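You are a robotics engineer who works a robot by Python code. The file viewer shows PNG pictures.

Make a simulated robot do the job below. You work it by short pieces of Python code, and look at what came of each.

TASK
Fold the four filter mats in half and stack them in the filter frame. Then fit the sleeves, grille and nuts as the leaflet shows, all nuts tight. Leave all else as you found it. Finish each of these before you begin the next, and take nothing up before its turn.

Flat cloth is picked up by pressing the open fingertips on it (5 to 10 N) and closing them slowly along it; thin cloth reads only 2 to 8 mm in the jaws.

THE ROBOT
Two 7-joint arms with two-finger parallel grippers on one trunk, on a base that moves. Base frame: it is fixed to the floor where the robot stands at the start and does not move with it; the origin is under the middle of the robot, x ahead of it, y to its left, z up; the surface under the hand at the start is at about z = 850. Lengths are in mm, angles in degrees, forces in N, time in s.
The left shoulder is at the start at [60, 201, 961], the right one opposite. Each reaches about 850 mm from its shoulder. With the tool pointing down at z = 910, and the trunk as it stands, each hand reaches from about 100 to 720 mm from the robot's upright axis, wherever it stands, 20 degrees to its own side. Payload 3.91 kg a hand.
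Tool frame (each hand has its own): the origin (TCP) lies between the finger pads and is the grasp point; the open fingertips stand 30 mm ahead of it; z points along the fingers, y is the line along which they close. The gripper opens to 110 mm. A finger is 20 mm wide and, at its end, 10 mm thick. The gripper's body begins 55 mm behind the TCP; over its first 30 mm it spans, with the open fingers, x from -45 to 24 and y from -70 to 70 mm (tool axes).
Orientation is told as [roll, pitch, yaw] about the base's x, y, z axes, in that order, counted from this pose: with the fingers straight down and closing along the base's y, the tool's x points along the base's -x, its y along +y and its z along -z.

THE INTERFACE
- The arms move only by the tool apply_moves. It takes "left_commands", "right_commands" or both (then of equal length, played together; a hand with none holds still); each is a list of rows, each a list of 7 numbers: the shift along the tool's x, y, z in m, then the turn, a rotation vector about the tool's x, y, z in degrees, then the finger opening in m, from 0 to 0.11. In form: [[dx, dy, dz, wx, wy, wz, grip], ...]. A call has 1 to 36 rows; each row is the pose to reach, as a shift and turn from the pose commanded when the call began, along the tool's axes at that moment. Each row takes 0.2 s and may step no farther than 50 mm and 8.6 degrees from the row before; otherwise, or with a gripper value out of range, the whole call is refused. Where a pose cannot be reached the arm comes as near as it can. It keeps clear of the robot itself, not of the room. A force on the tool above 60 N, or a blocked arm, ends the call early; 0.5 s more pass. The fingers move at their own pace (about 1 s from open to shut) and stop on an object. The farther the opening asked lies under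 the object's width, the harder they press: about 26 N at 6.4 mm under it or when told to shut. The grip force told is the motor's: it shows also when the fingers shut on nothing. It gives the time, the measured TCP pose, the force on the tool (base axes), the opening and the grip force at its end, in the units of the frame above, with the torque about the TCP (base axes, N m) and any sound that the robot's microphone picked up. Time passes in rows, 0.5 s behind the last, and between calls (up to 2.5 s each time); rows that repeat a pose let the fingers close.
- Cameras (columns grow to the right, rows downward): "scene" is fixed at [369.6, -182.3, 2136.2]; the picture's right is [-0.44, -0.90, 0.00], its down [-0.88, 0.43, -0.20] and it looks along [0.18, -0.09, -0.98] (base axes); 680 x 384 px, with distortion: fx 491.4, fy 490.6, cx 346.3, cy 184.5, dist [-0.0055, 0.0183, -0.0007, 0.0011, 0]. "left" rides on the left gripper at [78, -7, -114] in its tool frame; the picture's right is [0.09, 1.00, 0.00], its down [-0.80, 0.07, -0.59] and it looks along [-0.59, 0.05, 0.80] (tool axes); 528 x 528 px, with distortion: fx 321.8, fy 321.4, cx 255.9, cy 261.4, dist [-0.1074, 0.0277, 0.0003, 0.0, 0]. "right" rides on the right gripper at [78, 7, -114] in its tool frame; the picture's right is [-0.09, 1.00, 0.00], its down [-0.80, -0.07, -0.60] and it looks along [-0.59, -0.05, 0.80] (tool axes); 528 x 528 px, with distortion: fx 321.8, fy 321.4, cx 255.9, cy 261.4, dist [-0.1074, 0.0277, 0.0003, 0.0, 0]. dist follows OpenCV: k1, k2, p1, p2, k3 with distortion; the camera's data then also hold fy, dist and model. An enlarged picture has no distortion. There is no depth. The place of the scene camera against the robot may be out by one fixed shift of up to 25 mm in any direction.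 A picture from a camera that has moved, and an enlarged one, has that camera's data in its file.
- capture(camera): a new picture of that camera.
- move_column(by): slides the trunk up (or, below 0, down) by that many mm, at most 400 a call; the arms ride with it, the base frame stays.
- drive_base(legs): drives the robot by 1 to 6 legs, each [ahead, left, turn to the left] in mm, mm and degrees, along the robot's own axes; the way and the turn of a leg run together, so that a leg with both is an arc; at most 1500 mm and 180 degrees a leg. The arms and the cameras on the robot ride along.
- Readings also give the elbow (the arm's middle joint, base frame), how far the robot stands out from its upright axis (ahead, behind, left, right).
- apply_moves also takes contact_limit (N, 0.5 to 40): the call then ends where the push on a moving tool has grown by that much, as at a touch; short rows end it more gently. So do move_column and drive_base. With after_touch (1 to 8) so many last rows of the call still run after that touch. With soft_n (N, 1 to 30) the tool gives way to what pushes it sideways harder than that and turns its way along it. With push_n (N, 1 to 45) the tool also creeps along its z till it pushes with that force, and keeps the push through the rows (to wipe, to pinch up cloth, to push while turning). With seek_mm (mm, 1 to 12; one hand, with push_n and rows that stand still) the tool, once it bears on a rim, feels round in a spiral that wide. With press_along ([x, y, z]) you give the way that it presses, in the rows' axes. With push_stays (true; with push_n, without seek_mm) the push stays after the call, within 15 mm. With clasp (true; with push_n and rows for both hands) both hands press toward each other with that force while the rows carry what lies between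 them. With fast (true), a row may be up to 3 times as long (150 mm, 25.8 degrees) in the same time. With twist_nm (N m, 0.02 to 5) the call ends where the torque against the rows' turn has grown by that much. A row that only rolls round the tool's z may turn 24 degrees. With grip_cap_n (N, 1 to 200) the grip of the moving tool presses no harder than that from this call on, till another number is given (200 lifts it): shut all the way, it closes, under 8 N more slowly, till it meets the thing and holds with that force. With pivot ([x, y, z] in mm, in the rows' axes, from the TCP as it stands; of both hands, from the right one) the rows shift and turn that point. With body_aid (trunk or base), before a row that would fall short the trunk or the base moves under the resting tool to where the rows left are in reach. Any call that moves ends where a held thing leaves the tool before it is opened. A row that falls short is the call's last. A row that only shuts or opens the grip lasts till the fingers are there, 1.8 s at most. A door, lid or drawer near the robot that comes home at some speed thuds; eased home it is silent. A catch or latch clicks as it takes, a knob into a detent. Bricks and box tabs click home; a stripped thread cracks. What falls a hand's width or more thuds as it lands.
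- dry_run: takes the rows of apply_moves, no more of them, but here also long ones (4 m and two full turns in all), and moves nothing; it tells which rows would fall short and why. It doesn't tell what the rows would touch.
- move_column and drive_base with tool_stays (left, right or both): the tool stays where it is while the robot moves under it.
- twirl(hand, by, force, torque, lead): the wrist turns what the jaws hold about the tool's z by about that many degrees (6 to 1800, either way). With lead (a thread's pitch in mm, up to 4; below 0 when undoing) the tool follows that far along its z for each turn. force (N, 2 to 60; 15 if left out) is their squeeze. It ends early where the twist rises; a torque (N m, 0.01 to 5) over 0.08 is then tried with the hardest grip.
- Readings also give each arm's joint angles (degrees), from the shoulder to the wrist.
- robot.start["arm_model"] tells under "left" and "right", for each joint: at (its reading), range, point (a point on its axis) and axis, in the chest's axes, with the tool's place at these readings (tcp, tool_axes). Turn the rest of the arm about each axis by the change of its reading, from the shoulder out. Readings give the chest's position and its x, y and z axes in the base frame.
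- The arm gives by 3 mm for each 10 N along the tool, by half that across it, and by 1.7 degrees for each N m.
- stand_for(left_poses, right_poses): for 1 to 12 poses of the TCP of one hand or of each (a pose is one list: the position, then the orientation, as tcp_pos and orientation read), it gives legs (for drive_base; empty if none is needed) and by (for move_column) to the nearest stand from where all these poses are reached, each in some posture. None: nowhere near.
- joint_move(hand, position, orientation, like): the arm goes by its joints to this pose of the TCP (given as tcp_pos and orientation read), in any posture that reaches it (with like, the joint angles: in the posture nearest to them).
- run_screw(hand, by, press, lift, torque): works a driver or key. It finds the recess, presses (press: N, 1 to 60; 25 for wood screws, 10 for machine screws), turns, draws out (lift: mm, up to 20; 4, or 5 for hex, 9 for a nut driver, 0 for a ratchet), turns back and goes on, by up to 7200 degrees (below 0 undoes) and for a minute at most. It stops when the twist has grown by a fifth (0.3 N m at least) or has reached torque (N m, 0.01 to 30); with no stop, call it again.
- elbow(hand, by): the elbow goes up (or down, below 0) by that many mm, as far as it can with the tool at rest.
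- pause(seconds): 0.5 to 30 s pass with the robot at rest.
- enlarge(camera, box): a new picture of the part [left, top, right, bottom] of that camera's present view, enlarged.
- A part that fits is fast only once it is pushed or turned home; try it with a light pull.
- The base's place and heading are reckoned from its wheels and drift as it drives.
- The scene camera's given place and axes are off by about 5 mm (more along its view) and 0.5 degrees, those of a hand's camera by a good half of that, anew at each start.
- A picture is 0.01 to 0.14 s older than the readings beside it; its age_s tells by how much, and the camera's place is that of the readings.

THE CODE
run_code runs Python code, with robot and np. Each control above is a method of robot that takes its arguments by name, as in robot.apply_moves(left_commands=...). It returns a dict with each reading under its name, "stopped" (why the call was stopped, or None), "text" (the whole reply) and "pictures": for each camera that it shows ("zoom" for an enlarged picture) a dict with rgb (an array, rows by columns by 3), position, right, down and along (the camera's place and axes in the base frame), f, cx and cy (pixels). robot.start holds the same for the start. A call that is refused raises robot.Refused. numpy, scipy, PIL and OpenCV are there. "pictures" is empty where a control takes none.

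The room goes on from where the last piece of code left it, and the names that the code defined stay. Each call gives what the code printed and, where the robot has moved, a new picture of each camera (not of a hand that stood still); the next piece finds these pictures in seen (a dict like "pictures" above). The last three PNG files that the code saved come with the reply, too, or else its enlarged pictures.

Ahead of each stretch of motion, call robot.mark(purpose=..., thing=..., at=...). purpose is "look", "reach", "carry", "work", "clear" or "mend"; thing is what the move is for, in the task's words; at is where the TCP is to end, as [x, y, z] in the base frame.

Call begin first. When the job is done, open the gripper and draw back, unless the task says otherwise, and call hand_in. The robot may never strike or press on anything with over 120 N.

Request:
begin()

```text
The code runs in /workdir/runs/start0.
time: 0.0
left_tcp_pos: [445.5, 14.8, 1062.6]
left_orientation: [0.0, 0.0, 0.0]
left_force: [0.0, 0.0, 0.0]
left_wrist_torque: [0.0, 0.0, 0.0]
left_grip_width: 110.0
left_grasp_force: 0.1
left_joint angles: [-38.3, 30.3, -3.5, 72.2, -14.6, 89.3, 36.8]
left_elbow: [194.0, 202.0, 1272.0]
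right_tcp_pos: [377.8, -320.7, 1092.6]
right_orientation: [0.1, 0.1, 0.0]
right_force: [0.0, 0.0, 0.0]
right_wrist_torque: [0.0, 0.0, 0.0]
right_grip_width: 110.0
right_grasp_force: 0.1
right_joint angles: [-9.6, 0.8, -9.0, 85.6, -19.9, 93.6, -0.7]
right_elbow: [65.0, -317.0, 1279.0]
trunk travel left (down, up): [-405.0, 185.0]
robot x, y, heading: [-0.2, -1.7, 0.2]
stands out: [500.0, 290.0, 300.0, 390.0]
chest position: [1.4, -0.7, 961.2]
chest axes: [[1.0, 0.0, -0.0015], [0.0, 1.0, 0.0007], [0.0015, -0.0007, 1.0]]
at 0 s; pictures: scene, right, left
```

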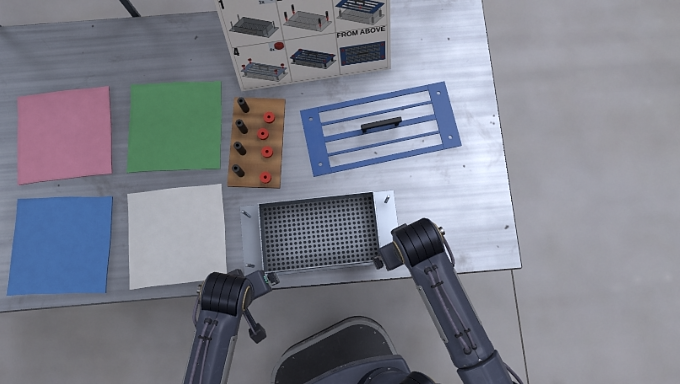

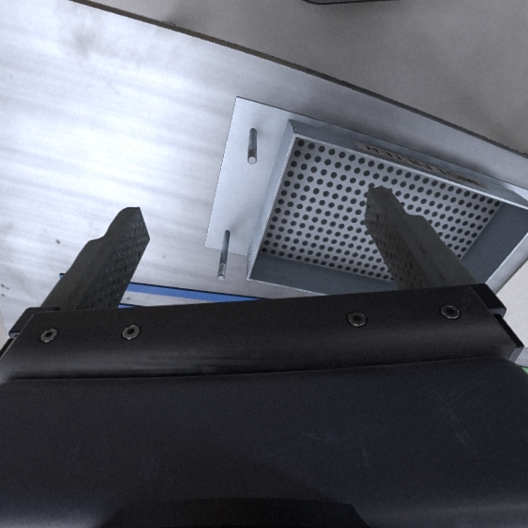

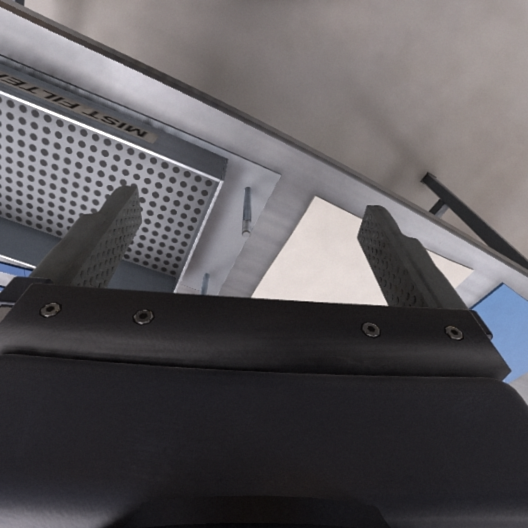

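```python
from PIL import Image
import cv2
print(robot.start.keys())
for k,v in robot.start['pictures'].items():
    print(k,{a:(b if a!='rgb' else b.shape) for a,b in v.items()})
print(robot.start['arm_model'])
r=robot.enlarge(camera='scene',box=[205,0,405,100])
print(r['text'])
z=r['pictures']['zoom']; print({a:(b if a!='rgb' else b.shape) for a,b in z.items()})
Image.fromarray(z['rgb']).save('leaf.png')
r=robot.enlarge(camera='scene',box=[215,85,305,195]); Image.fromarray(r['pictures']['zoom']['rgb']).save('parts.png')
r=robot.enlarge(camera='scene',box=[225,170,425,300]); Image.fromarray(r['pictures']['zoom']['rgb']).save('frame.png')
```

```text
dict_keys(['stopped', 'text', 'time', 'left_tcp_pos', 'left_orientation', 'left_force', 'left_wrist_torque', 'left_grip_width', 'left_grasp_force', 'left_joint angles', 'left_elbow', 'right_tcp_pos', 'right_orientation', 'right_force', 'right_wrist_torque', 'right_grip_width', 'right_grasp_force', 'right_joint angles', 'right_elbow', 'trunk travel left (down, up)', 'robot x, y, heading', 'stands out', 'chest position', 'chest axes', 'pictures', 'arm_model'])
scene {'position': array([ 369.6, -182.3, 2136.2]), 'right': array([-0.4411, -0.8975,  0.    ]), 'down': array([-0.8795,  0.4323, -0.1991]), 'along': array([ 0.1787, -0.0878, -0.98  ]), 'f': 491.4, 'cx': 346.3, 'cy': 184.5, 'fy': 490.6, 'dist': array([-0.0055,  0.0183, -0.0007,  0.0011,  0.    ]), 'model': 'radial', 'age_s': 0.026, 'rgb': (384, 680, 3)}
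right {'position': array([ 300.4, -313.1, 1205.8]), 'right': array([8.820e-02, 9.961e-01, 8.000e-04]), 'down': array([ 0.8015, -0.0715,  0.5937]), 'along': array([ 0.5914, -0.0517, -0.8048]), 'f': 321.8, 'cx': 255.9, 'cy': 261.4, 'fy': 321.4, 'dist': array([-0.1074,  0.0277,  0.0003,  0.    ,  0.    ]), 'model': 'radial', 'age_s': 0.039, 'rgb': (528, 528, 3)}
left {'position': array([ 368.1,    8.2, 1176.6]), 'right': array([-8.700e-02,  9.962e-01,  6.000e-04]), 'down': array([0.8014, 0.0696, 0.5942]), 'along': array([ 0.5919,  0.0522, -0.8043]), 'f': 321.8, 'cx': 255.9, 'cy': 261.4, 'fy': 321.4, 'dist': array([-0.1074,  0.0277,  0.0003,  0.    ,  0.    ]), 'model': 'radial', 'age_s': 0.029, 'rgb': (528, 528, 3)}
{'left': {'at': [-38.27, 30.29, -3.46, 72.2, -14.58, 89.35, 36.78], 'range': [[-129.0, 129.0], [-84.0, 118.0], [-147.0, 147.0], [2.0, 152.0], [-164.0, 164.0], [-115.0, 115.0], [-172.0, 172.0]], 'point': [[58.8, 146.8, -151.0], [58.6, 202.1, 0.2], [98.6, 202.4, 93.3], [192.0, 203.2, 310.7], [271.9, 143.4, 309.8], [441.8, 16.4, 307.9], [442.0, 16.4, 237.9]], 'axis': [[-0.0014, 0.3436, 0.9391], [0.6198, 0.7373, -0.2688], [-0.3946, -0.0033, -0.9189], [0.5778, 0.7767, -0.2509], [-0.8009, 0.5987, 0.0091], [0.5988, 0.8009, 0.0009], [-0.0024, 0.0007, 1.0]], 'slides': [False, False, False, False, False, False, False], 'tcp': [442.3, 16.3, 102.9], 'tool_axes': [[-1.0, 0.0, -0.0024], [0.0, 1.0, -0.0007], [0.0024, -0.0007, -1.0]]}, 'right': {'at': [-9.64, 0.82, -9.01, 85.61, -19.94, 93.56, -0.68], 'range': [[-129.0, 129.0], [-84.0, 118.0], [-147.0, 147.0], [2.0, 152.0], [-164.0, 164.0], [-115.0, 115.0], [-172.0, 172.0]], 'point': [[58.8, -145.6, -150.8], [58.6, -200.7, 0.5], [59.9, -235.2, 95.8], [62.9, -315.6, 318.3], [162.5, -316.7, 324.7], [374.2, -319.1, 338.2], [374.4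, -319.1, 268.2]], 'axis': [[0.0014, 0.3422, -0.9396], [-0.1679, 0.9264, 0.3372], [0.0127, -0.34, 0.9404], [-0.0114, 0.9403, 0.3401], [0.9979, -0.011, 0.0639], [0.011, 0.9999, -0.0003], [0.0018, -0.0003, -1.0]], 'slides': [False, False, False, False, False, False, False], 'tcp': [374.6, -319.1, 133.2], 'tool_axes': [[-1.0, -0.0008, -0.0018], [-0.0008, 1.0, -0.0003], [0.0018, -0.0003, -1.0]]}}
3.40 times; it has an f, cx and cy of its own
{'position': array([ 369.6, -182.3, 2136.2]), 'right': array([-0.4411, -0.8975,  0.    ]), 'down': array([-0.8795,  0.4323, -0.1991]), 'along': array([ 0.1787, -0.0878, -0.98  ]), 'f': 1669.8, 'cx': 480.6, 'cy': 649.9, 'age_s': 0.026, 'rgb': (385, 680, 3)}
at 0 s; pictures: leaf.png, parts.png, frame.png
```

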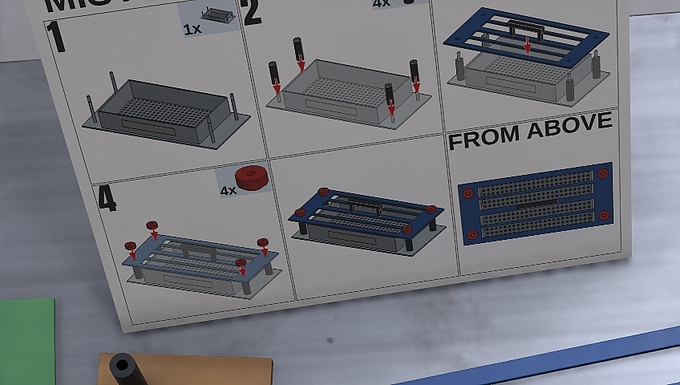

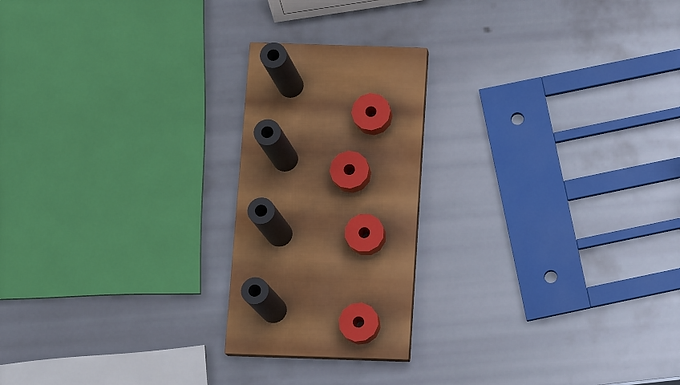

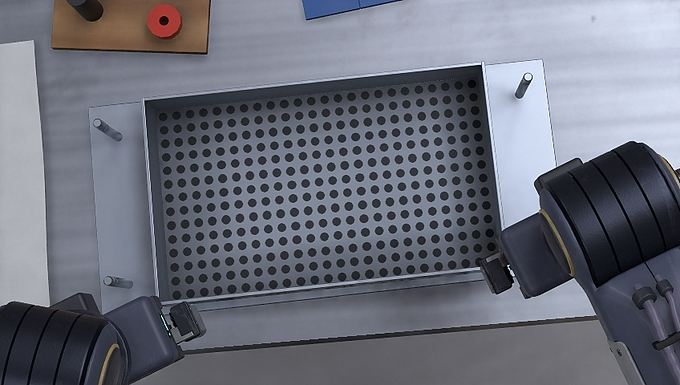

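```python
from scipy.spatial.transform import Rotation as Rot
np.set_printoptions(precision=1,suppress=True,linewidth=160)
def ray(c,uv):
    uv=np.array(uv,float).reshape(-1,1,2)
    K=np.array([[c['f'],0,c['cx']],[0,c.get('fy',c['f']),c['cy']],[0,0,1]])
    d=np.array(c.get('dist',np.zeros(5)),float)
    n=cv2.undistortPointsIter(uv,K,d,None,None,(3,100,1e-10)).reshape(-1,2)
    v=n[:,:1]*c['right']+n[:,1:]*c['down']+c['along']
    return v/np.linalg.norm(v,axis=1,keepdims=True)
def onz(c,uv,z):
    v=ray(c,uv); p=np.array(c['position'])
    out=p+v*((z-p[2])/v[:,2:3])
    return out[0] if np.ndim(uv)==1 else out
def proj(c,P):
    P=np.array(P,float); Q=P.reshape(-1,3)-c['position']
    Q=np.stack([Q@c['right'],Q@c['down'],Q@c['along']],1)
    K=np.array([[c['f'],0,c['cx']],[0,c.get('fy',c['f']),c['cy']],[0,0,1]])
    d=np.array(c.get('dist',np.zeros(5)),float)
    o=cv2.projectPoints(Q,np.zeros(3),np.zeros(3),K,d)[0].reshape(-1,2)
    return o[0] if P.ndim==1 else o
def tri(obs):
    A=np.zeros((3,3));b=np.zeros(3)
    for c,uv in obs:
        v=ray(c,uv)[0];M=np.eye(3)-np.outer(v,v);A+=M;b+=M@c['position']
    P=np.linalg.solve(A,b)
    return P,[float(np.linalg.norm(np.cross(ray(c,uv)[0],P-c['position']))) for c,uv in obs]
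Z={}
def zoom(cam,box,name):
    r=robot.enlarge(camera=cam,box=[int(b) for b in box]); z=r['pictures']['zoom']; Z[name]=z
    Image.fromarray(z['rgb']).save(name+'.png'); return z
S0=robot.start['pictures']
zoom('scene',[0,70,240,310],'mats')
zoom('scene',[295,72,475,182],'grille')
zoom('scene',[215,0,335,66],'leaf2')
sc=S0['scene']
for n,pts in dict(pink=[(18,97),(109,86),(112,174),(19,184)],green=[(132,84),(221,82),(220,169),(127,172)],blue=[(17,198),(112,196),(106,292),(7,295)],white=[(127,193),(222,184),(227,279),(130,289)]).items():
    P=onz(sc,pts,852);print(n,P.tolist(),[round(np.linalg.norm(P[i]-P[(i+1)%4])) for i in range(4)])
print(onz(sc,[(0,311),(521,267),(483,0)],850))
```

```text
pink [[1226.1821900452442, 409.31531395474843, 852.0], [1146.398214393181, 172.1900210225711, 852.0], [906.7166756013592, 254.2833034296615, 852.0], [990.0659841492547, 486.49003974395345, 852.0]] [250, 253, 247, 248]
green [[1123.760007940215, 112.54383897409366, 852.0], [1019.7874977927723, -112.55931641806042, 852.0], [791.5905565031119, -11.532354611558674, 852.0], [894.1393343772025, 216.1391978461296, 852.0]] [248, 250, 250, 252]
blue [[956.1067553573575, 503.4689211051313, 852.0], [850.3526335257286, 275.6707275042585, 852.0], [622.5974797161279, 378.38086775679693, 852.0], [726.789611753682, 606.7027901306726, 852.0]] [251, 250, 251, 251]
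white [[840.379625403508, 236.9081607141364, 852.0], [751.3429384426393, -0.04581332137604477, 852.0], [516.2434990544433, 87.34568776571444, 852.0], [602.5766567039293, 320.5678357532943, 852.0]] [253, 251, 249, 252]
[[ 697.1  636.1  850. ]
 [ 209.7 -606.1  850. ]
 [ 918.8 -891.9  850. ]]
at 0 s; pictures: mats.png, grille.png, leaf2.png
```

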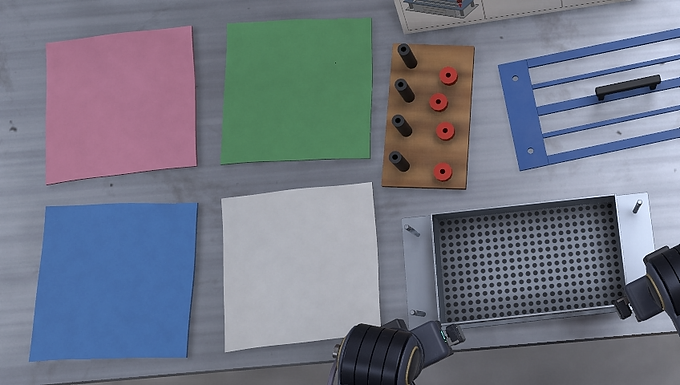

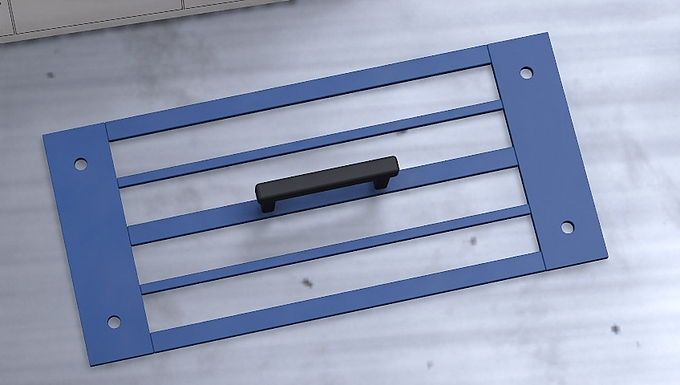

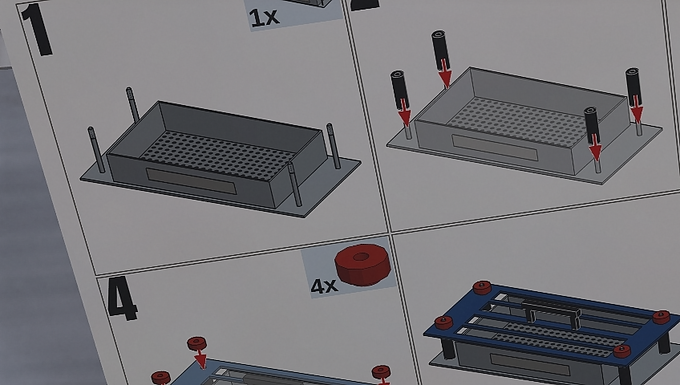

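```python
zoom('right',[190,85,400,295],'r_frame')
zoom('left',[110,120,320,330],'l_frame')
zoom('scene',[232,183,412,285],'s_frame')
```

```text
at 0 s; pictures: r_frame.png, l_frame.png, s_frame.png
```

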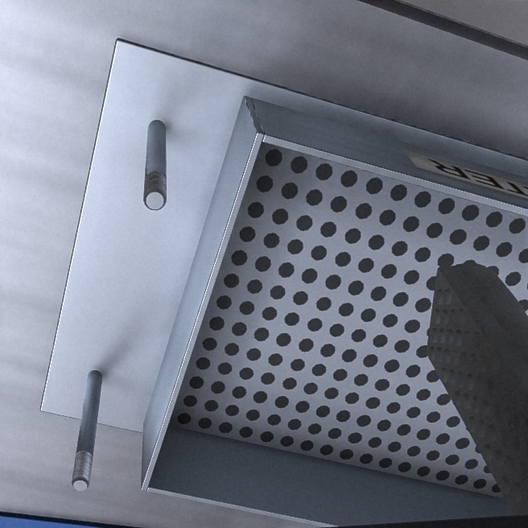

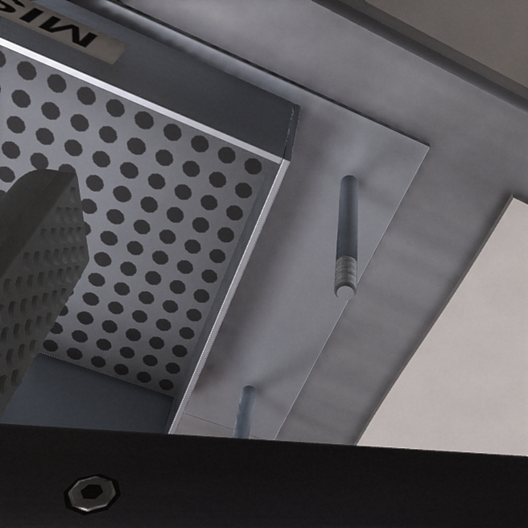

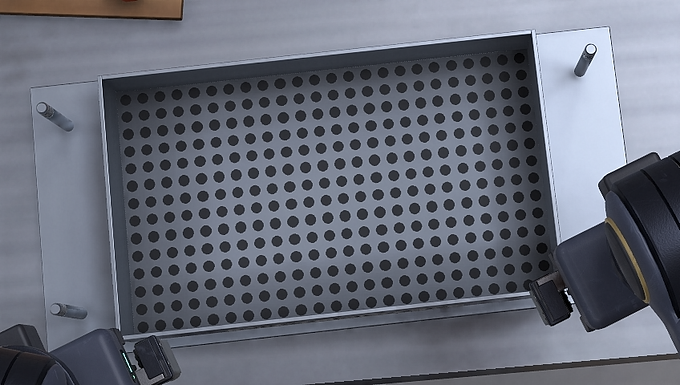

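```python
th=np.radians(-21.4)
U=np.array([np.cos(th),np.sin(th),0]);V=np.array([-np.sin(th),np.cos(th),0])
def uv(P): 
    P=np.array(P);return np.stack([P@U,P@V,P[...,2]],-1)
R_,L_,S_=Z['r_frame'],Z['l_frame'],Z['s_frame']
zb=853
for n,c,p in [('R near stud base',R_,(156.5,125)),('R far stud base',R_,(94.5,374)),('R plate near',R_,(117,40)),('R plate far',R_,(41,410)),('R wall near',R_,(246,96)),
  ('L near stud base',L_,(349,180)),('L far stud base',L_,(248,389)),('L plate near',L_,(430,147)),('L wall near',L_,(299,105)),
  ('S R far stud base',S_,(580,71)),('S L far stud base',S_,(69,126)),('S L near stud base',S_,(82,313)),('S plate L far',S_,(31,88)),('S plate R far',S_,(609,26))]:
    P=onz(c,p,zb);print(n,P,uv(P))
def height(c,base,top):
    v=ray(c,top)[0];p=c['position']
    t=((base[:2]-p[:2])@v[:2])/(v[:2]@v[:2]);return p+t*v
print(height(R_,onz(R_,(156.5,125),zb),(154.5,200.5)),height(R_,onz(R_,(94.5,374),zb),(80,485)),height(L_,onz(L_,(349,180),zb),(345,293)))
print('wall',height(R_,onz(R_,(246,96),zb),(258,133)),height(L_,onz(L_,(299,105),zb),(290,160)))
print('tri',tri([(R_,(80,485)),(S_,(591,48.5))]),tri([(L_,(345,293)),(S_,(55,309))]))
print('white corner',onz(L_,(514,196),852))
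for z in (905,913):
  for p in [(97,76),(536,30),(117,338)]: print(z,uv(onz(S_,p,z)))
  for p in [(258,133),(141,489)]: print(z,'R',uv(onz(R_,p,z)))
  print(z,'L',uv(onz(L_,(290,160),z)))
```

```text
R near stud base [ 386.5 -323.7  853. ] [ 478.  -160.3  853. ]
R far stud base [ 509.2 -368.4  853. ] [ 608.5 -157.2  853. ]
R plate near [ 352.1 -336.7  853. ] [ 450.7 -185.   853. ]
R plate far [ 529.4 -401.   853. ] [ 639.2 -180.2  853. ]
R wall near [ 378.2 -284.5  853. ] [ 455.9 -126.9  853. ]
L near stud base [509.8  12.1 853. ] [470.3 197.3 853. ]
L far stud base [632.7 -32.9 853. ] [601.1 200.2 853. ]
L plate near [491.7  45.8 853. ] [441.1 222.1 853. ]
L wall near [478.4 -11.1 853. ] [449.5 164.3 853. ]
S R far stud base [ 515.5 -370.1  853. ] [ 615.  -156.5  853. ]
S L far stud base [638.3 -31.9 853. ] [606.  203.2 853. ]
S L near stud base [516.4  12.5 853. ] [476.2 200.1 853. ]
S plate L far [674.7 -18.9 853. ] [635.  228.6 853. ]
S plate R far [ 535.1 -403.2  853. ] [ 645.4 -180.1  853. ]
[ 386.5 -323.7  950.5] [ 509.2 -368.1  946.1] [509.8  12.6 947.7]
wall [ 378.4 -285.2  911. ] [478.6 -10.1 911.2]
tri (array([ 516.1, -370.5,  937.6]), [0.61037643645507, 0.6103764364551928]) (array([516.5,  13.5, 937.4]), [0.7236162198561799, 0.7236162198561552])
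white corner [511.5  86.6 852. ]
905 [630.4 173.3 905. ]
905 [ 637.2 -124.7  905. ]
905 [455.5 168.4 905. ]
905 R [ 457.6 -126.3  905. ]
905 R [ 636.3 -122.7  905. ]
905 L [451.8 165.7 905. ]
913 [629.  171.9 913. ]
913 [ 635.7 -124.1  913. ]
913 [455.2 167.1 913. ]
913 R [ 456.  -127.8  913. ]
913 R [ 629.8 -124.3  913. ]
913 L [448.5 165.  913. ]
at 0 s; pictures: none, as the robot has not moved
```

```python
zoom('scene',[170,215,530,384],'s_robot')
zoom('left',[378,130,528,280],'l_leg')
zoom('right',[250,0,450,200],'r_base')
for z in (0,50,400,700): print(z,uv(onz(S0['left'],[(428,178),(528,262),(437,210)],z)))
for z in (250,300,350): print(z,onz(sc,[(355,317),(283,352),(395,350)],z), onz(S0['right'],[(310,2),(385,0)],z))
for z in (700,800,900): print(z,onz(sc,[(378,360),(345,375),(410,375)],z))
print(uv(onz(S0['right'],[(100,8),(528,152)],850)),uv(onz(S0['left'],[(30,20),(500,275)],850)))
```

```text
0 [[ 450.6  954.4    0. ]
 [ 529.2 1724.2    0. ]
 [ 539.1 1091.2    0. ]]
50 [[ 445.9  919.9   50. ]
 [ 521.1 1657.    50. ]
 [ 530.6 1050.8   50. ]]
400 [[ 412.9  678.2  400. ]
 [ 464.8 1186.3  400. ]
 [ 471.3  768.5  400. ]]
700 [[384.6 471.  700. ]
 [416.5 782.9 700. ]
 [420.5 526.4 700. ]]
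250 [[ 247.7 -158.2  250. ]
 [ 252.5  134.2  250. ]
 [  77.9 -237.6  250. ]] [[ 237.6 -175.5  250. ]
 [ 244.3    7.1  250. ]]
300 [[ 250.9 -158.8  300. ]
 [ 255.6  125.9  300. ]
 [  85.6 -236.2  300. ]] [[ 240.9 -182.7  300. ]
 [ 247.3   -9.6  300. ]]
350 [[ 254.2 -159.5  350. ]
 [ 258.7  117.5  350. ]
 [  93.4 -234.7  350. ]] [[ 244.2 -189.9  350. ]
 [ 250.2  -26.4  350. ]]
700 [[ 144.7 -169.7  700. ]
 [ 149.6  -69.8  700. ]
 [  70.4 -231.2  700. ]]
800 [[ 160.3 -170.6  800. ]
 [ 164.9  -77.7  800. ]
 [  91.2 -227.8  800. ]]
900 [[ 176.  -171.5  900. ]
 [ 180.2  -85.5  900. ]
 [ 112.1 -224.4  900. ]]
[[ 408.8 -325.9  850. ]
 [ 402.8  153.5  850. ]] [[410.  -40.5 850. ]
 [426.4 563.  850. ]]
at 0 s; pictures: s_robot.png, l_leg.png, r_base.png
```

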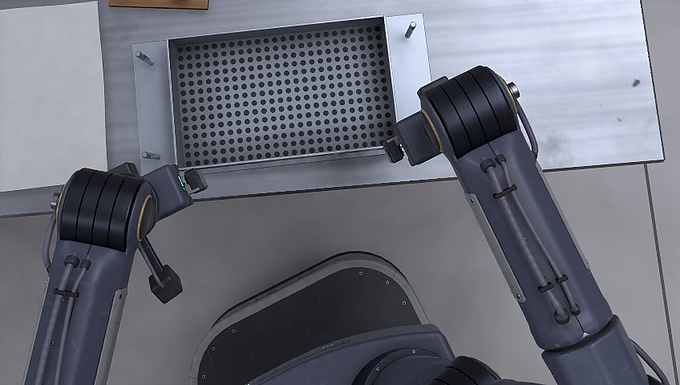

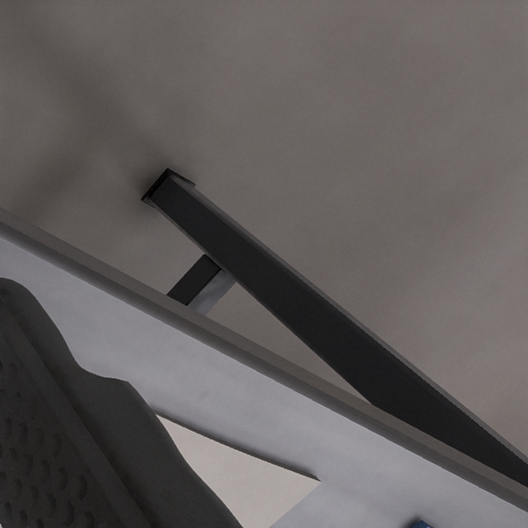

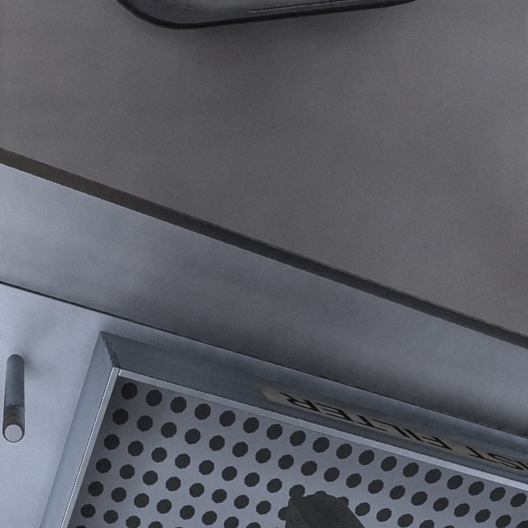

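```python
R0=np.diag([-1.,1,-1])
def Rof(o): return Rot.from_euler('xyz',o,degrees=True).as_matrix()@R0
def Oof(R): return Rot.from_matrix(R@R0).as_euler('xyz',degrees=True)
def W(u,v,z): return u*U+v*V+np.array([0,0,z])
ST=dict(robot.start)
GRIP={'left':110.,'right':110.}
def upd(r):
    for k,v in r.items():
        if k not in('pictures',): ST[k]=v
    return r
def pose(h): return np.array(ST[h+'_tcp_pos'],float),Rof(ST[h+'_orientation'])
def show(r=None):
    if r is not None and r.get('stopped'): print('STOPPED:',r['stopped'])
    for h in('left','right'):
        print(h,'uvz',uv(ST[h+'_tcp_pos']),'o',np.array(ST[h+'_orientation']),'F',np.array(ST[h+'_force']),'T',ST[h+'_wrist_torque'],'w',ST[h+'_grip_width'],'gf',ST[h+'_grasp_force'],'q',np.array(ST[h+'_joint angles']))
    b=ST['robot x, y, heading'];print('base uv',uv([b[0],b[1],0])[:2],b[2],'chest z',ST['chest position'][2],'t',ST['time'])
def rows_from(h,P,Rs,G):
    p0,Rr=pose(h)
    return [list(Rr.T@(p-p0)/1000)+list(Rot.from_matrix(Rr.T@R).as_rotvec(degrees=True))+[float(np.clip(g,0,110))/1000] for p,R,g in zip(P,Rs,G)]
from scipy.interpolate import PchipInterpolator
def sample(h,wps,n,ease=True,knots=None):
    # wps: list of (p,R,grip); smooth curve through them from the present pose
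    p0,Rr=pose(h)
    P=np.array([p0]+[w[0] for w in wps]);G=np.array([GRIP[h]]+[w[2] for w in wps],float)
    rv=np.array([np.zeros(3)]+[Rot.from_matrix(w[1]@Rr.T).as_rotvec() for w in wps])
    if knots is None:
        d=np.maximum(np.linalg.norm(np.diff(P,axis=0),axis=1),np.linalg.norm(np.diff(rv,axis=0),axis=1)*330)+1e-3
        k=np.r_[0,np.cumsum(d)];k/=k[-1]
    else: k=np.r_[0,knots]
    t=np.arange(1,n+1)/n
    if ease: t=0.5*t+0.5*(0.5-0.5*np.cos(np.pi*t))
    Pu=PchipInterpolator(k,uv(P))(t);Ps=np.array([W(*q) for q in Pu])
    return Ps,[Rot.from_rotvec(x).as_matrix()@Rr for x in PchipInterpolator(k,rv)(t)],np.interp(t,k,G)
def steps(rows):
    a=np.array([[0]*7]+rows);d=np.linalg.norm(np.diff(a[:,:3],axis=0),axis=1).max()*1000
    Rs=Rot.from_rotvec(a[:,3:6],degrees=True);return d,np.degrees((Rs[:-1].inv()*Rs[1:]).magnitude()).max()
def plan(left=None,right=None,step=42,n=None,ease=True,knots=None,hold=0,astep=8.0):
    for m in ([n] if n else range(1,37)):
        out={};ok=True
        for h,w in(('left',left),('right',right)):
            if w is None: continue
            rows=rows_from(h,*sample(h,w,m,ease,knots));d,a=steps(rows)
            ok&=(d<=step and a<=astep);out[h+'_commands']=rows+[rows[-1]]*hold
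        if ok or n: return out
    raise Exception('too long')
def run(cmd,**kw):
    r=upd(robot.apply_moves(**cmd,**kw))
    for h in GRIP:
        if h+'_commands' in cmd: GRIP[h]=cmd[h+'_commands'][-1][6]*1000
    if r.get('stopped'): print('STOPPED:',r['stopped'])
    return r
def go(left=None,right=None,step=42,n=None,ease=True,knots=None,hold=0,**kw):
    return run(plan(left,right,step,n,ease,knots,hold),**kw)
def dry(left=None,right=None,**kw):
    print(robot.dry_run(**plan(left,right,**kw))['text'])
def leg_to(u,v,hd=-21.4):
    x,y,h=ST['robot x, y, heading'];t=np.radians(hd-h)
    d=Rot.from_euler('z',-(np.radians(h)+t/2)).apply(W(u,v,0)-[x,y,0])
    s=1 if abs(t)<1e-4 else (t/2)/np.sin(t/2)
    return [float(d[0]*s),float(d[1]*s),float(hd-h)]
print(leg_to(190,397))
zoom('scene',[0,180,240,300],'near');zoom('scene',[0,68,240,198],'far')
```

```text
[262.4602980952979, 358.19072453714216, -21.599999999999998]
at 0 s; pictures: near.png, far.png
```

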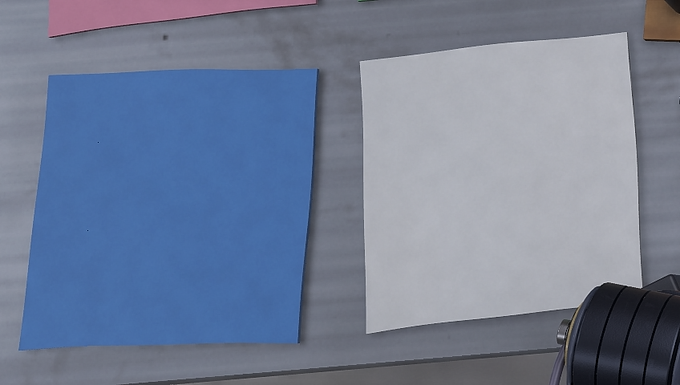

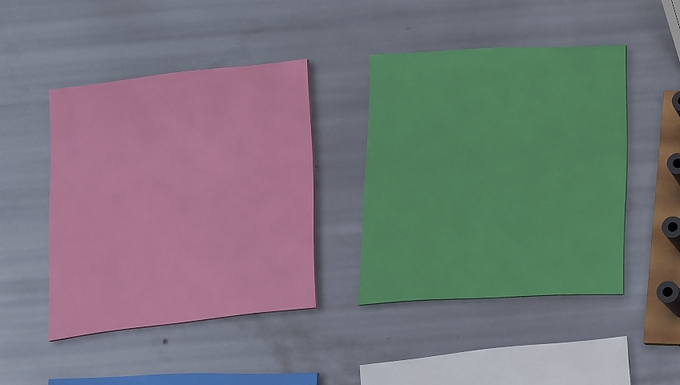

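```python
MAT={}
for n,c,pts in [('white',Z['near'],[(360,61),(627,32),None,(366.5,334)]),('blue',Z['near'],[(48.5,75),(318,69),(299,343),(19,350)]),('green',Z['far'],[(371,55),(627,44.5),(623.5,294),(358.5,305)]),('pink',Z['far'],[(50,89.5),(307,59),(316,307),(49,341)])]:
    P=[None if p is None else uv(onz(c,p,853)) for p in pts]
    if P[2] is None: P[2]=P[1]+P[3]-P[0]
    P=np.array(P);d=(P[0]+P[3]-P[1]-P[2])/2;e=(P[0]+P[1]-P[2]-P[3])/2
    MAT[n]=P;print(n,P[:,:2].tolist().__repr__()[:0],P[:,:2].ravel(),'c',P.mean(0),'yaw',np.degrees(np.arctan2(-d[0],d[1])).round(1),np.degrees(np.arctan2(e[1],e[0])).round(1),np.linalg.norm(d).round(),np.linalg.norm(e).round())
robot.mark(purpose='reach',thing='white filter mat',at=W(567,480,1000).tolist())
upd(robot.move_column(by=130))
r=upd(robot.drive_base(legs=[leg_to(190,397)]));print(r['text']);show(r)
```

```text
white  [693.6 525.8 700.6 275.6 449.  268.4 442.1 518.6] c [571.3 397.1 853. ] yaw 1.6 1.6 250.0 252.0
blue  [704.5 816.  689.3 564.9 439.2 579.1 454.  830. ] c [571.7 697.5 853. ] yaw -3.4 -3.2 251.0 251.0
green  [1002.9  516.7  993.   266.   741.3  277.6  751.4  527.5] c [872.2 397.  853. ] yaw -2.3 -2.5 251.0 252.0
pink  [ 993.   828.8 1004.   579.2  752.8  567.5  740.8  817.3] c [872.7 698.2 853. ] yaw 2.6 2.6 250.0 252.0
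time: 5.2
left_tcp_pos: [739.6, 156.2, 1192.4]
left_orientation: [0.1, 0.1, -22.7]
left_force: [0.0, 0.0, 0.1]
left_wrist_torque: [0.0, 0.01, 0.0]
left_grip_width: 110.0
left_grasp_force: 0.1
left_joint angles: [-38.2, 30.3, -3.3, 72.1, -14.6, 89.5, 36.8]
left_elbow: [580.0, 426.0, 1401.0]
right_tcp_pos: [547.8, -127.4, 1222.7]
right_orientation: [0.1, 0.1, -22.6]
right_force: [0.0, 0.0, 0.1]
right_wrist_torque: [0.0, 0.01, -0.02]
right_grip_width: 110.0
right_grasp_force: 0.1
right_joint angles: [-7.7, 0.9, -7.1, 85.4, -19.9, 93.7, -0.7]
right_elbow: [260.0, -3.0, 1409.0]
trunk travel left (down, up): [-535.0, 55.0]
robot x, y, heading: [325.0, 312.6, -22.6]
stands out: [500.0, 290.0, 300.0, 390.0]
chest position: [323.9, 313.1, 1090.7]
chest axes: [[0.9226, -0.3856, -0.0016], [0.3856, 0.9226, 0.0006], [0.0013, -0.0012, 1.0]]
left uvz [ 631.6  415.3 1192.4] o [  0.1   0.1 -22.7] F [0.  0.  0.1] T [0.0, 0.01, 0.0] w 110.0 gf 0.1 q [-38.2  30.3  -3.3  72.1 -14.6  89.5  36.8]
right uvz [ 556.5   81.3 1222.7] o [  0.1   0.1 -22.6] F [0.  0.  0.1] T [0.0, 0.01, -0.02] w 110.0 gf 0.1 q [ -7.7   0.9  -7.1  85.4 -19.9  93.7  -0.7]
base uv [188.5 409.6] -22.6 chest z 1090.7 t 5.2
at 5 s; pictures: scene, right, left
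```

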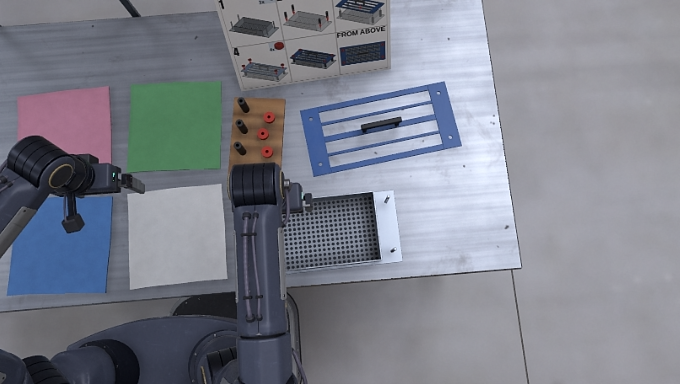

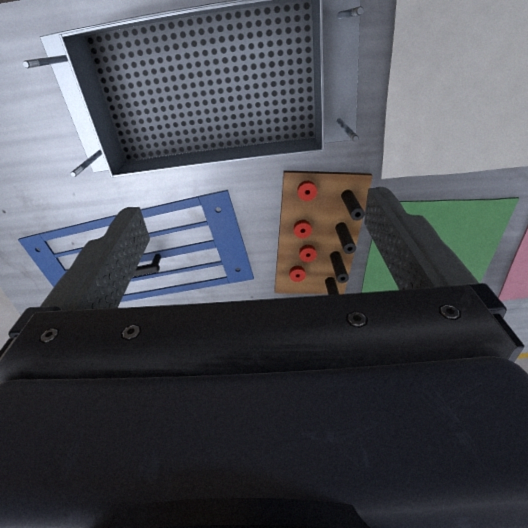

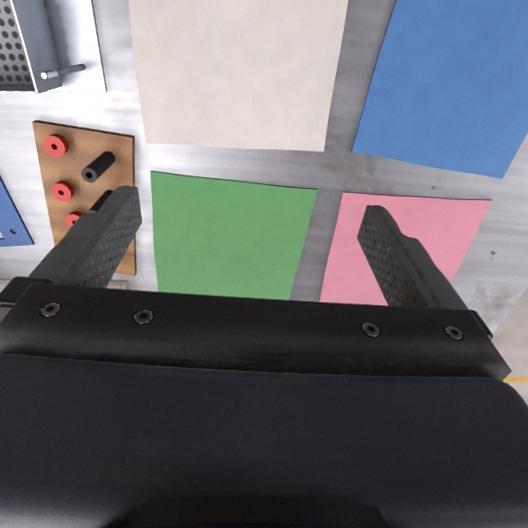

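```python
S1=dict(seen)
cl,cr=S1['left'],S1['right']
def subpix(c,p,w=4):
    g=cv2.cvtColor(c['rgb'],cv2.COLOR_RGB2GRAY)
    return cv2.cornerSubPix(g,np.array([[p]],np.float32),(w,w),(-1,-1),(3,50,0.01))[0,0]
print('white far R: L',uv(onz(cl,(145,143),853)),'R',uv(onz(cr,(382,179),853)),'scene',MAT['white'][1], uv(tri([(cl,(145,143)),(cr,(382,179))])[0]))
print('white far L: L',uv(onz(cl,(324,151),853)),'scene',MAT['white'][0])
print('green near R: L',uv(onz(cl,(151,171),853)),'scene',MAT['green'][2])
print('green near L: L',uv(onz(cl,(317,189),853)),'R',uv(onz(cr,(519,198),853)),'scene',MAT['green'][3], uv(tri([(cl,(317,189)),(cr,(519,198))])[0]))
print('blue far R: L',uv(onz(cl,(352,152),853)),'scene',MAT['blue'][1])
print('blue far L: L',uv(onz(cl,(503,178),853)),'scene',MAT['blue'][0])
print('pink near R: L',uv(onz(cl,(342,192),853)),'scene',MAT['pink'][2])
print('pink near L: L',uv(onz(cl,(493,199),853)),'scene',MAT['pink'][3])
print('stud top L far',uv(tri([(cl,(44,75)),(cr,(339,121))])[0]),'board',uv(tri([(cl,(33,121)),(cr,(284,171))])[0]))
def RL(yaw,tilt=0): # left hand, camera outward; tilt>0: fingers point away from the robot
    return Rot.from_rotvec(-np.radians(tilt)*Rot.from_euler('z',yaw,degrees=True).apply(V)).as_matrix()@Rof([0,0,-21.4+yaw-90])
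def RR(yaw,tilt=0):
    return Rot.from_rotvec(-np.radians(tilt)*Rot.from_euler('z',yaw,degrees=True).apply(V)).as_matrix()@Rof([0,0,-21.4+yaw+90])
print(uv(RL(0,30)[:,2]*100),uv(RL(0,30)[:,0]*100),uv(RR(0,30)[:,0]*100))
dry(left=[(W(567,482,900),RL(1.6),50)],right=[(W(567,312,900),RR(1.6),50)])
dry(left=[(W(867,482,880),RL(1.6),50)],right=[(W(867,312,880),RR(1.6),50)])
```

```text
white far R: L [690.6 263.9 853. ] R [692.  270.9 853. ] scene [700.6 275.6 853. ] [687.6 267.1 863. ]
white far L: L [687.  516.6 853. ] scene [693.6 525.8 853. ]
green near R: L [731.8 267.9 853. ] scene [741.3 277.6 853. ]
green near L: L [745.4 516.3 853. ] R [747.4 521.  853. ] scene [751.4 527.5 853. ] [742.9 514.6 860. ]
blue far R: L [685.1 557.  853. ] scene [689.3 564.9 853. ]
blue far L: L [701.6 806.2 853. ] scene [704.5 816.  853. ]
pink near R: L [747.3 555.6 853. ] scene [752.8 567.5 853. ]
pink near L: L [737.6 807.1 853. ] scene [740.8 817.3 853. ]
stud top L far [588.8 182.9 920.5] board [660.8 114.3 862.8]
[ 50.   -0.  -86.6] [  0. 100.   0.] [  -0. -100.   -0.]
every row is in reach
every row is in reach
at 5 s; pictures: scene
```

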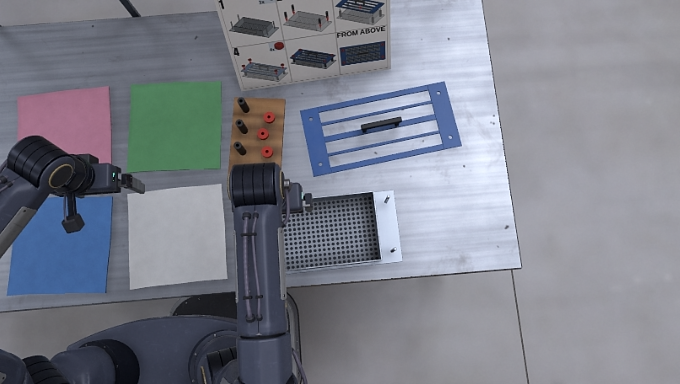

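```python
def line(c,yaw,du,dv,z):
    a=np.radians(yaw);return W(c[0]+du*np.cos(a)-dv*np.sin(a),c[1]+du*np.sin(a)+dv*np.cos(a),z)
c=(563.3,389);yaw=1.0
robot.mark(purpose='reach',thing='white filter mat',at=line(c,yaw,0,85,884).tolist())
r=go(left=[(line(c,yaw,0,85,955),RL(yaw),56)],right=[(line(c,yaw,0,-85,955),RR(yaw),56)],step=35);show(r)
```

```text
left uvz [560.6 474.5 956. ] o [  -0.2    0.1 -110.3] F [0. 0. 0.] T [0.01, -0.01, 0.0] w 55.0 gf 0.0 q [-18.4  32.2   8.2 116.  -32.   46.  -36.6]
right uvz [564.2 305.  955.2] o [ 0.   0.  69.7] F [ 0.3 -0.3  0.2] T [0.04, 0.04, -0.01] w 55.0 gf 0.2 q [-15.6  30.6   6.5 116.5 -31.7  45.3 -46. ]
base uv [188.5 409.6] -22.6 chest z 1090.7 t 9.8
at 10 s; pictures: scene, right, left
```

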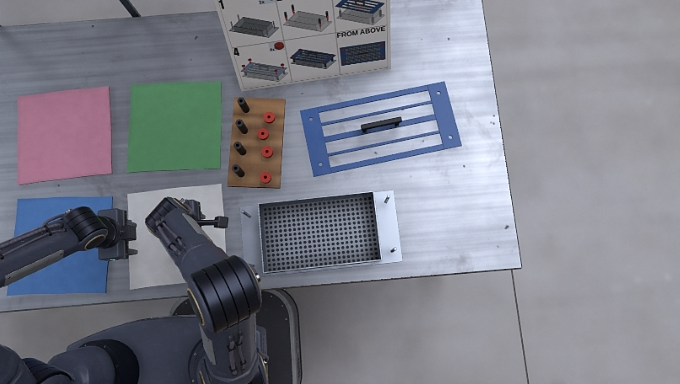

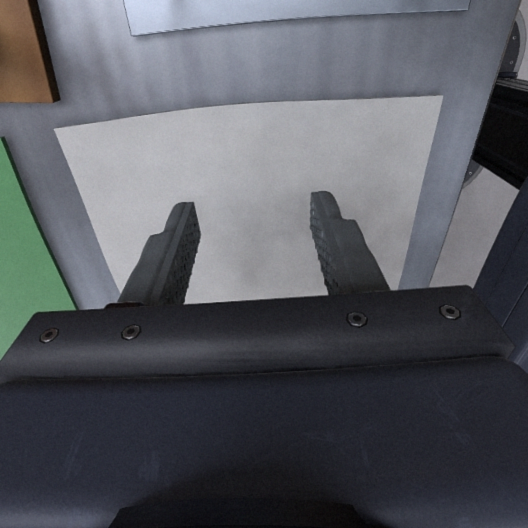

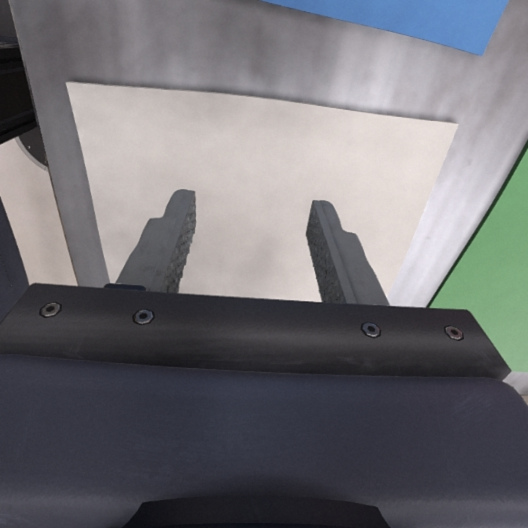

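```python
cl,cr=seen['left'],seen['right']
for z in (852,855):
    a=uv(onz(cl,[(66,82),(458,123.5)],z));b=uv(onz(cr,[(443,95.5),(54,128.5)],z))
    print(z,a.ravel(),np.linalg.norm(a[0]-a[1]).round(1),a.mean(0),'|',b.ravel(),np.linalg.norm(b[0]-b[1]).round(1),b.mean(0))
zoom('left',[20,40,140,160],'a');zoom('right',[0,70,120,190],'b')
```

```text
852 [436.4 519.5 852.  691.3 521.9 852. ] 254.9 [563.8 520.7 852. ] | [442.9 265.1 852.  697.4 267.1 852. ] 254.5 [570.1 266.1 852. ]
855 [438.  519.9 855.  689.4 522.3 855. ] 251.4 [563.7 521.1 855. ] | [444.5 264.6 855.  695.5 266.6 855. ] 251.0 [570.  265.6 855. ]
at 10 s; pictures: a.png, b.png
```

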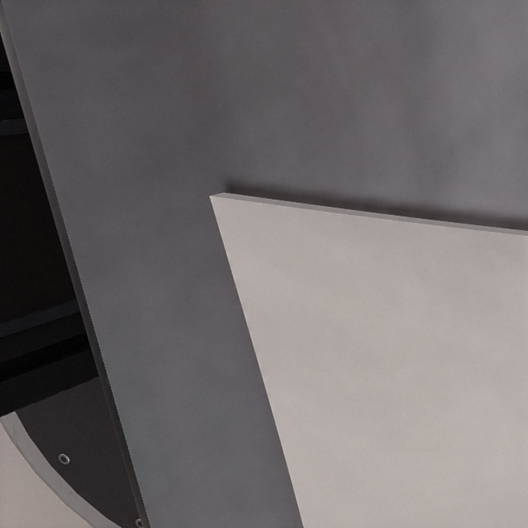

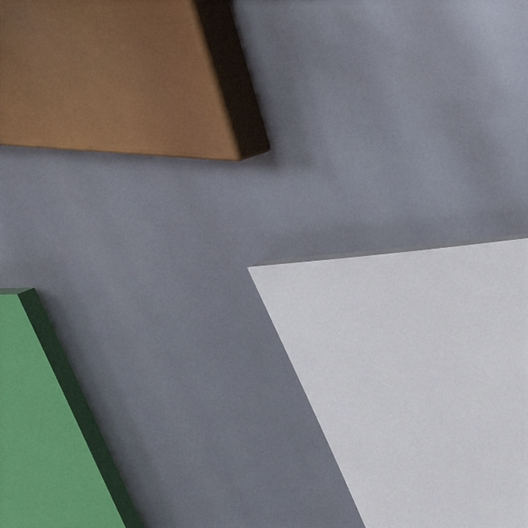

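```python
c=(566.8,393.4);yaw=1.2
robot.mark(purpose='reach',thing='white filter mat',at=line(c,yaw,0,85,884).tolist())
r=go(left=[(line(c,yaw,0,85,890),RL(yaw),56)],right=[(line(c,yaw,0,-85,890),RR(yaw),56)],step=22);show(r)
robot.mark(purpose='work',thing='white filter mat',at=line(c,yaw,0,85,884).tolist())
rows=[[0,0,0,0,0,0,0.056]]*5+[[0,0,0,0,0,0,g/1000] for g in np.linspace(51,0,11)]+[[0,0,0,0,0,0,0]]
r=run(dict(left_commands=rows,right_commands=rows),push_n=7);print(r['text']);show(r)
```

```text
left uvz [565.6 478.5 889.7] o [   0.2    0.  -110.3] F [ 0.   0.  -0.2] T [-0.02, 0.01, 0.01] w 55.0 gf 0.1 q [-18.3  41.7   2.9 117.2 -38.8  34.5 -32.2]
right uvz [568.6 308.3 890.5] o [ 0.   0.  69.6] F [ 0.2 -0.2  0.3] T [0.04, 0.02, 0.0] w 55.0 gf 0.0 q [-16.1  40.6   2.  117.  -37.7  34.7 -41.1]
base uv [188.5 409.6] -22.6 chest z 1090.7 t 11.1
time: 15.5
left_tcp_pos: [701.2, 238.6, 883.8]
left_orientation: [0.4, 0.0, -110.5]
left_force: [0.5, 0.6, 7.2]
left_mean force: [0.18, 0.34, 5.83]
left_wrist_torque: [-0.02, 0.03, -0.01]
left_grip_width: 4.4
left_grasp_force: 26.4
left_joint angles: [-18.5, 42.7, 2.3, 117.2, -39.6, 33.4, -31.8]
left_elbow: [663.0, 409.0, 1349.0]
right_tcp_pos: [641.9, 79.6, 883.7]
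right_orientation: [0.0, -0.1, 69.7]
right_force: [-0.2, -0.6, 6.6]
right_mean force: [0.11, -0.24, 5.71]
right_wrist_torque: [-0.03, 0.02, -0.02]
right_grip_width: 4.4
right_grasp_force: 26.4
right_joint angles: [-16.2, 41.8, 1.4, 116.9, -38.4, 33.5, -40.6]
right_elbow: [489.0, -3.0, 1349.0]
left joints allow a turn about the tool's z of: [160.0, -290.0]
right joints allow a turn about the tool's z of: [300.0, -150.0]
trunk travel left (down, up): [-535.0, 55.0]
robot x, y, heading: [325.0, 312.6, -22.6]
stands out: [440.0, 290.0, 290.0, 300.0]
chest position: [324.0, 313.8, 1090.8]
chest axes: [[0.9226, -0.3857, -0.0015], [0.3857, 0.9226, 0.0], [0.0013, -0.0006, 1.0]]
left uvz [565.8 478.  883.8] o [   0.4    0.  -110.5] F [0.5 0.6 7.2] T [-0.02, 0.03, -0.01] w 4.4 gf 26.4 q [-18.5  42.7   2.3 117.2 -39.6  33.4 -31.8]
right uvz [568.6 308.3 883.7] o [ 0.  -0.1 69.7] F [-0.2 -0.6  6.6] T [-0.03, 0.02, -0.02] w 4.4 gf 26.4 q [-16.2  41.8   1.4 116.9 -38.4  33.5 -40.6]
base uv [188.5 409.6] -22.6 chest z 1090.8 t 15.5
at 16 s; pictures: scene, right, left
```

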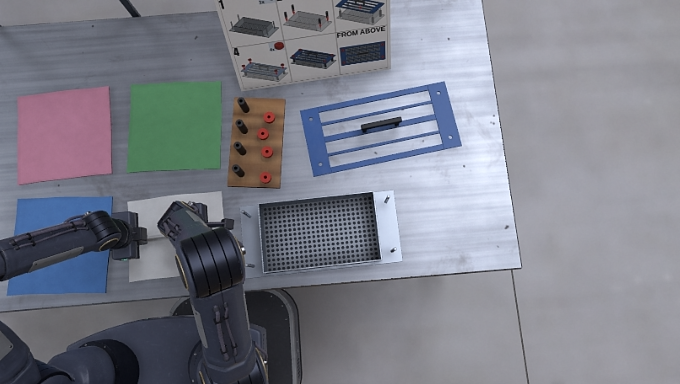

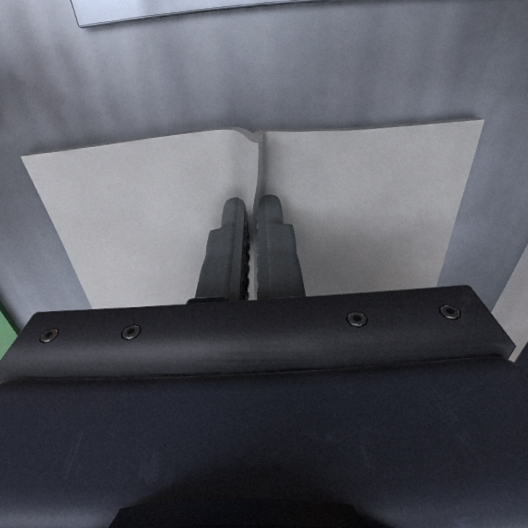

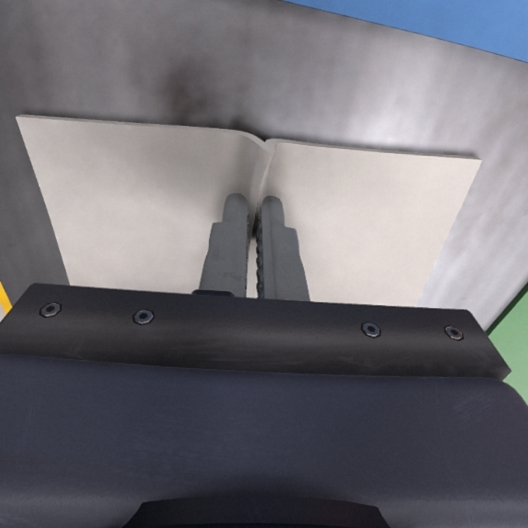

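```python
cl,cr=seen['left'],seen['right']
a=uv(onz(cl,[(16,115.5),(481,160)],856));b=uv(onz(cr,[(484,120),(21,156.5)],856));print(a.ravel(),a.mean(0),b.ravel(),b.mean(0))
zoom('left',[190,100,330,240],'a')
robot.mark(purpose='work',thing='white filter mat',at=line(c,yaw,0,85,1005).tolist())
r=go(left=[(line(c,yaw,0,85,1005),RL(yaw),0)],right=[(line(c,yaw,0,-85,1005),RR(yaw),0)],step=18);show(r)
```

```text
[457.8 520.3 856.  668.  521.7 856. ] [562.9 521.  856. ] [466.9 265.8 856.  674.9 267.1 856. ] [570.9 266.4 856. ]
left uvz [ 564.6  478.8 1002.7] o [  -0.2   -0.1 -110. ] F [-0.3 -0.5 -0.2] T [-0.01, 0.0, -0.03] w 4.4 gf 26.0 q [-17.6  26.4  10.9 113.  -27.9  54.2 -40.4]
right uvz [ 567.6  308.6 1002.3] o [ 0.  -0.1 69.7] F [ 0.2  0.4 -0.1] T [0.02, 0.0, -0.03] w 4.4 gf 26.0 q [-16.   25.5   9.4 113.  -27.8  54.  -48.6]
base uv [188.5 409.6] -22.6 chest z 1090.7 t 17.7
at 18 s; pictures: scene, right, left, a.png
```

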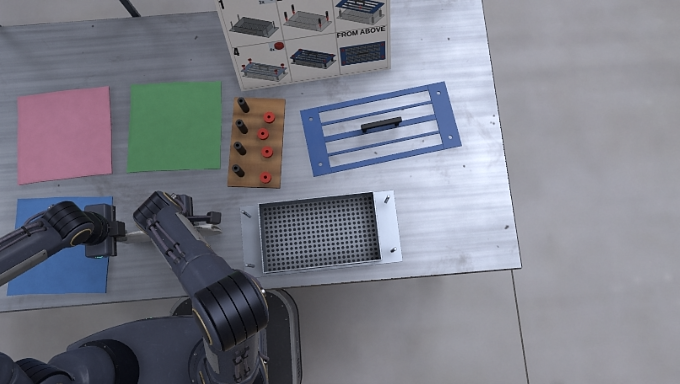

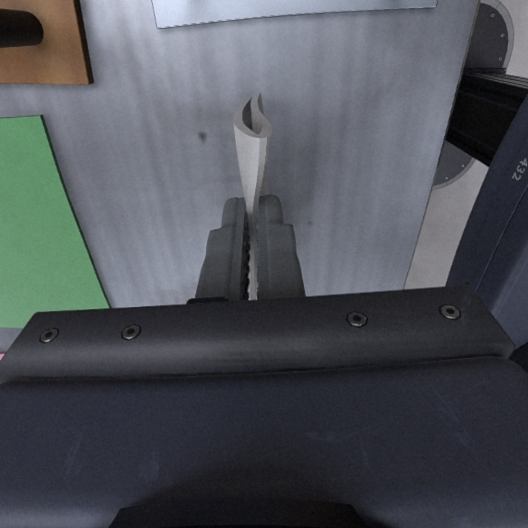

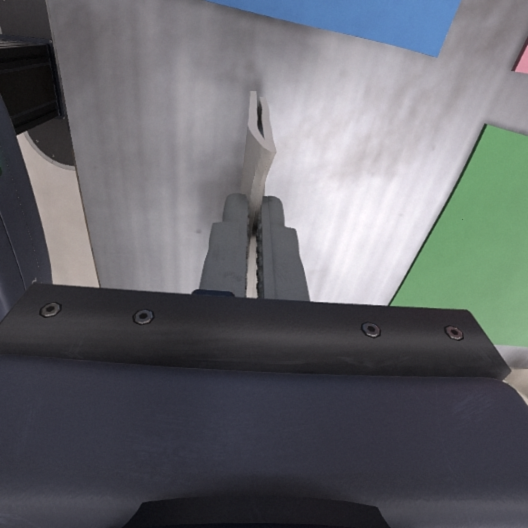

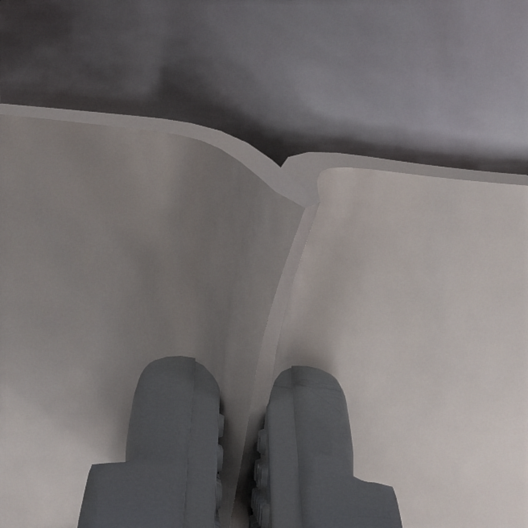

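```python
ZT=851.
def both(c,yaw,path,half=85):
    # path: (du of fingertips, height of fingertips over table, tilt, grip)
    L=[];Rr=[]
    for du,h,t,g in path:
        a,b=RL(yaw,t),RR(yaw,t)
        L.append((line(c,yaw,du,half,ZT+h)-30*a[:,2],a,g));Rr.append((line(c,yaw,du,-half,ZT+h)-30*b[:,2],b,g))
    return dict(left=L,right=Rr)
path=[(-12,105,-18,0),(8,82,-28,0),(42,48,-30,0),(72,22,-30,0),(85,15,-30,0)]
w=both(c,yaw,path);dry(**w,step=16)
robot.mark(purpose='work',thing='white filter mat',at=w['left'][-1][0].tolist())
r=go(**w,step=16);show(r)
```

```text
every row is in reach
left uvz [665.5 480.8 891.5] o [ -29.7   -0.1 -110.3] F [-1.2 -1.2  1.2] T [0.0, -0.21, -0.07] w 4.2 gf 25.8 q [ -5.8  62.9   9.6  70.9 -18.1  81.2 -61.1]
right uvz [668.7 310.2 892.4] o [29.8  0.2 69.6] F [0.1 0.7 0.1] T [-0.03, -0.06, -0.03] w 4.2 gf 26.3 q [ -6.9  63.7   7.9  68.6 -19.   83.3 -66.1]
base uv [188.5 409.6] -22.6 chest z 1090.7 t 23.6
at 24 s; pictures: scene, right, left
```

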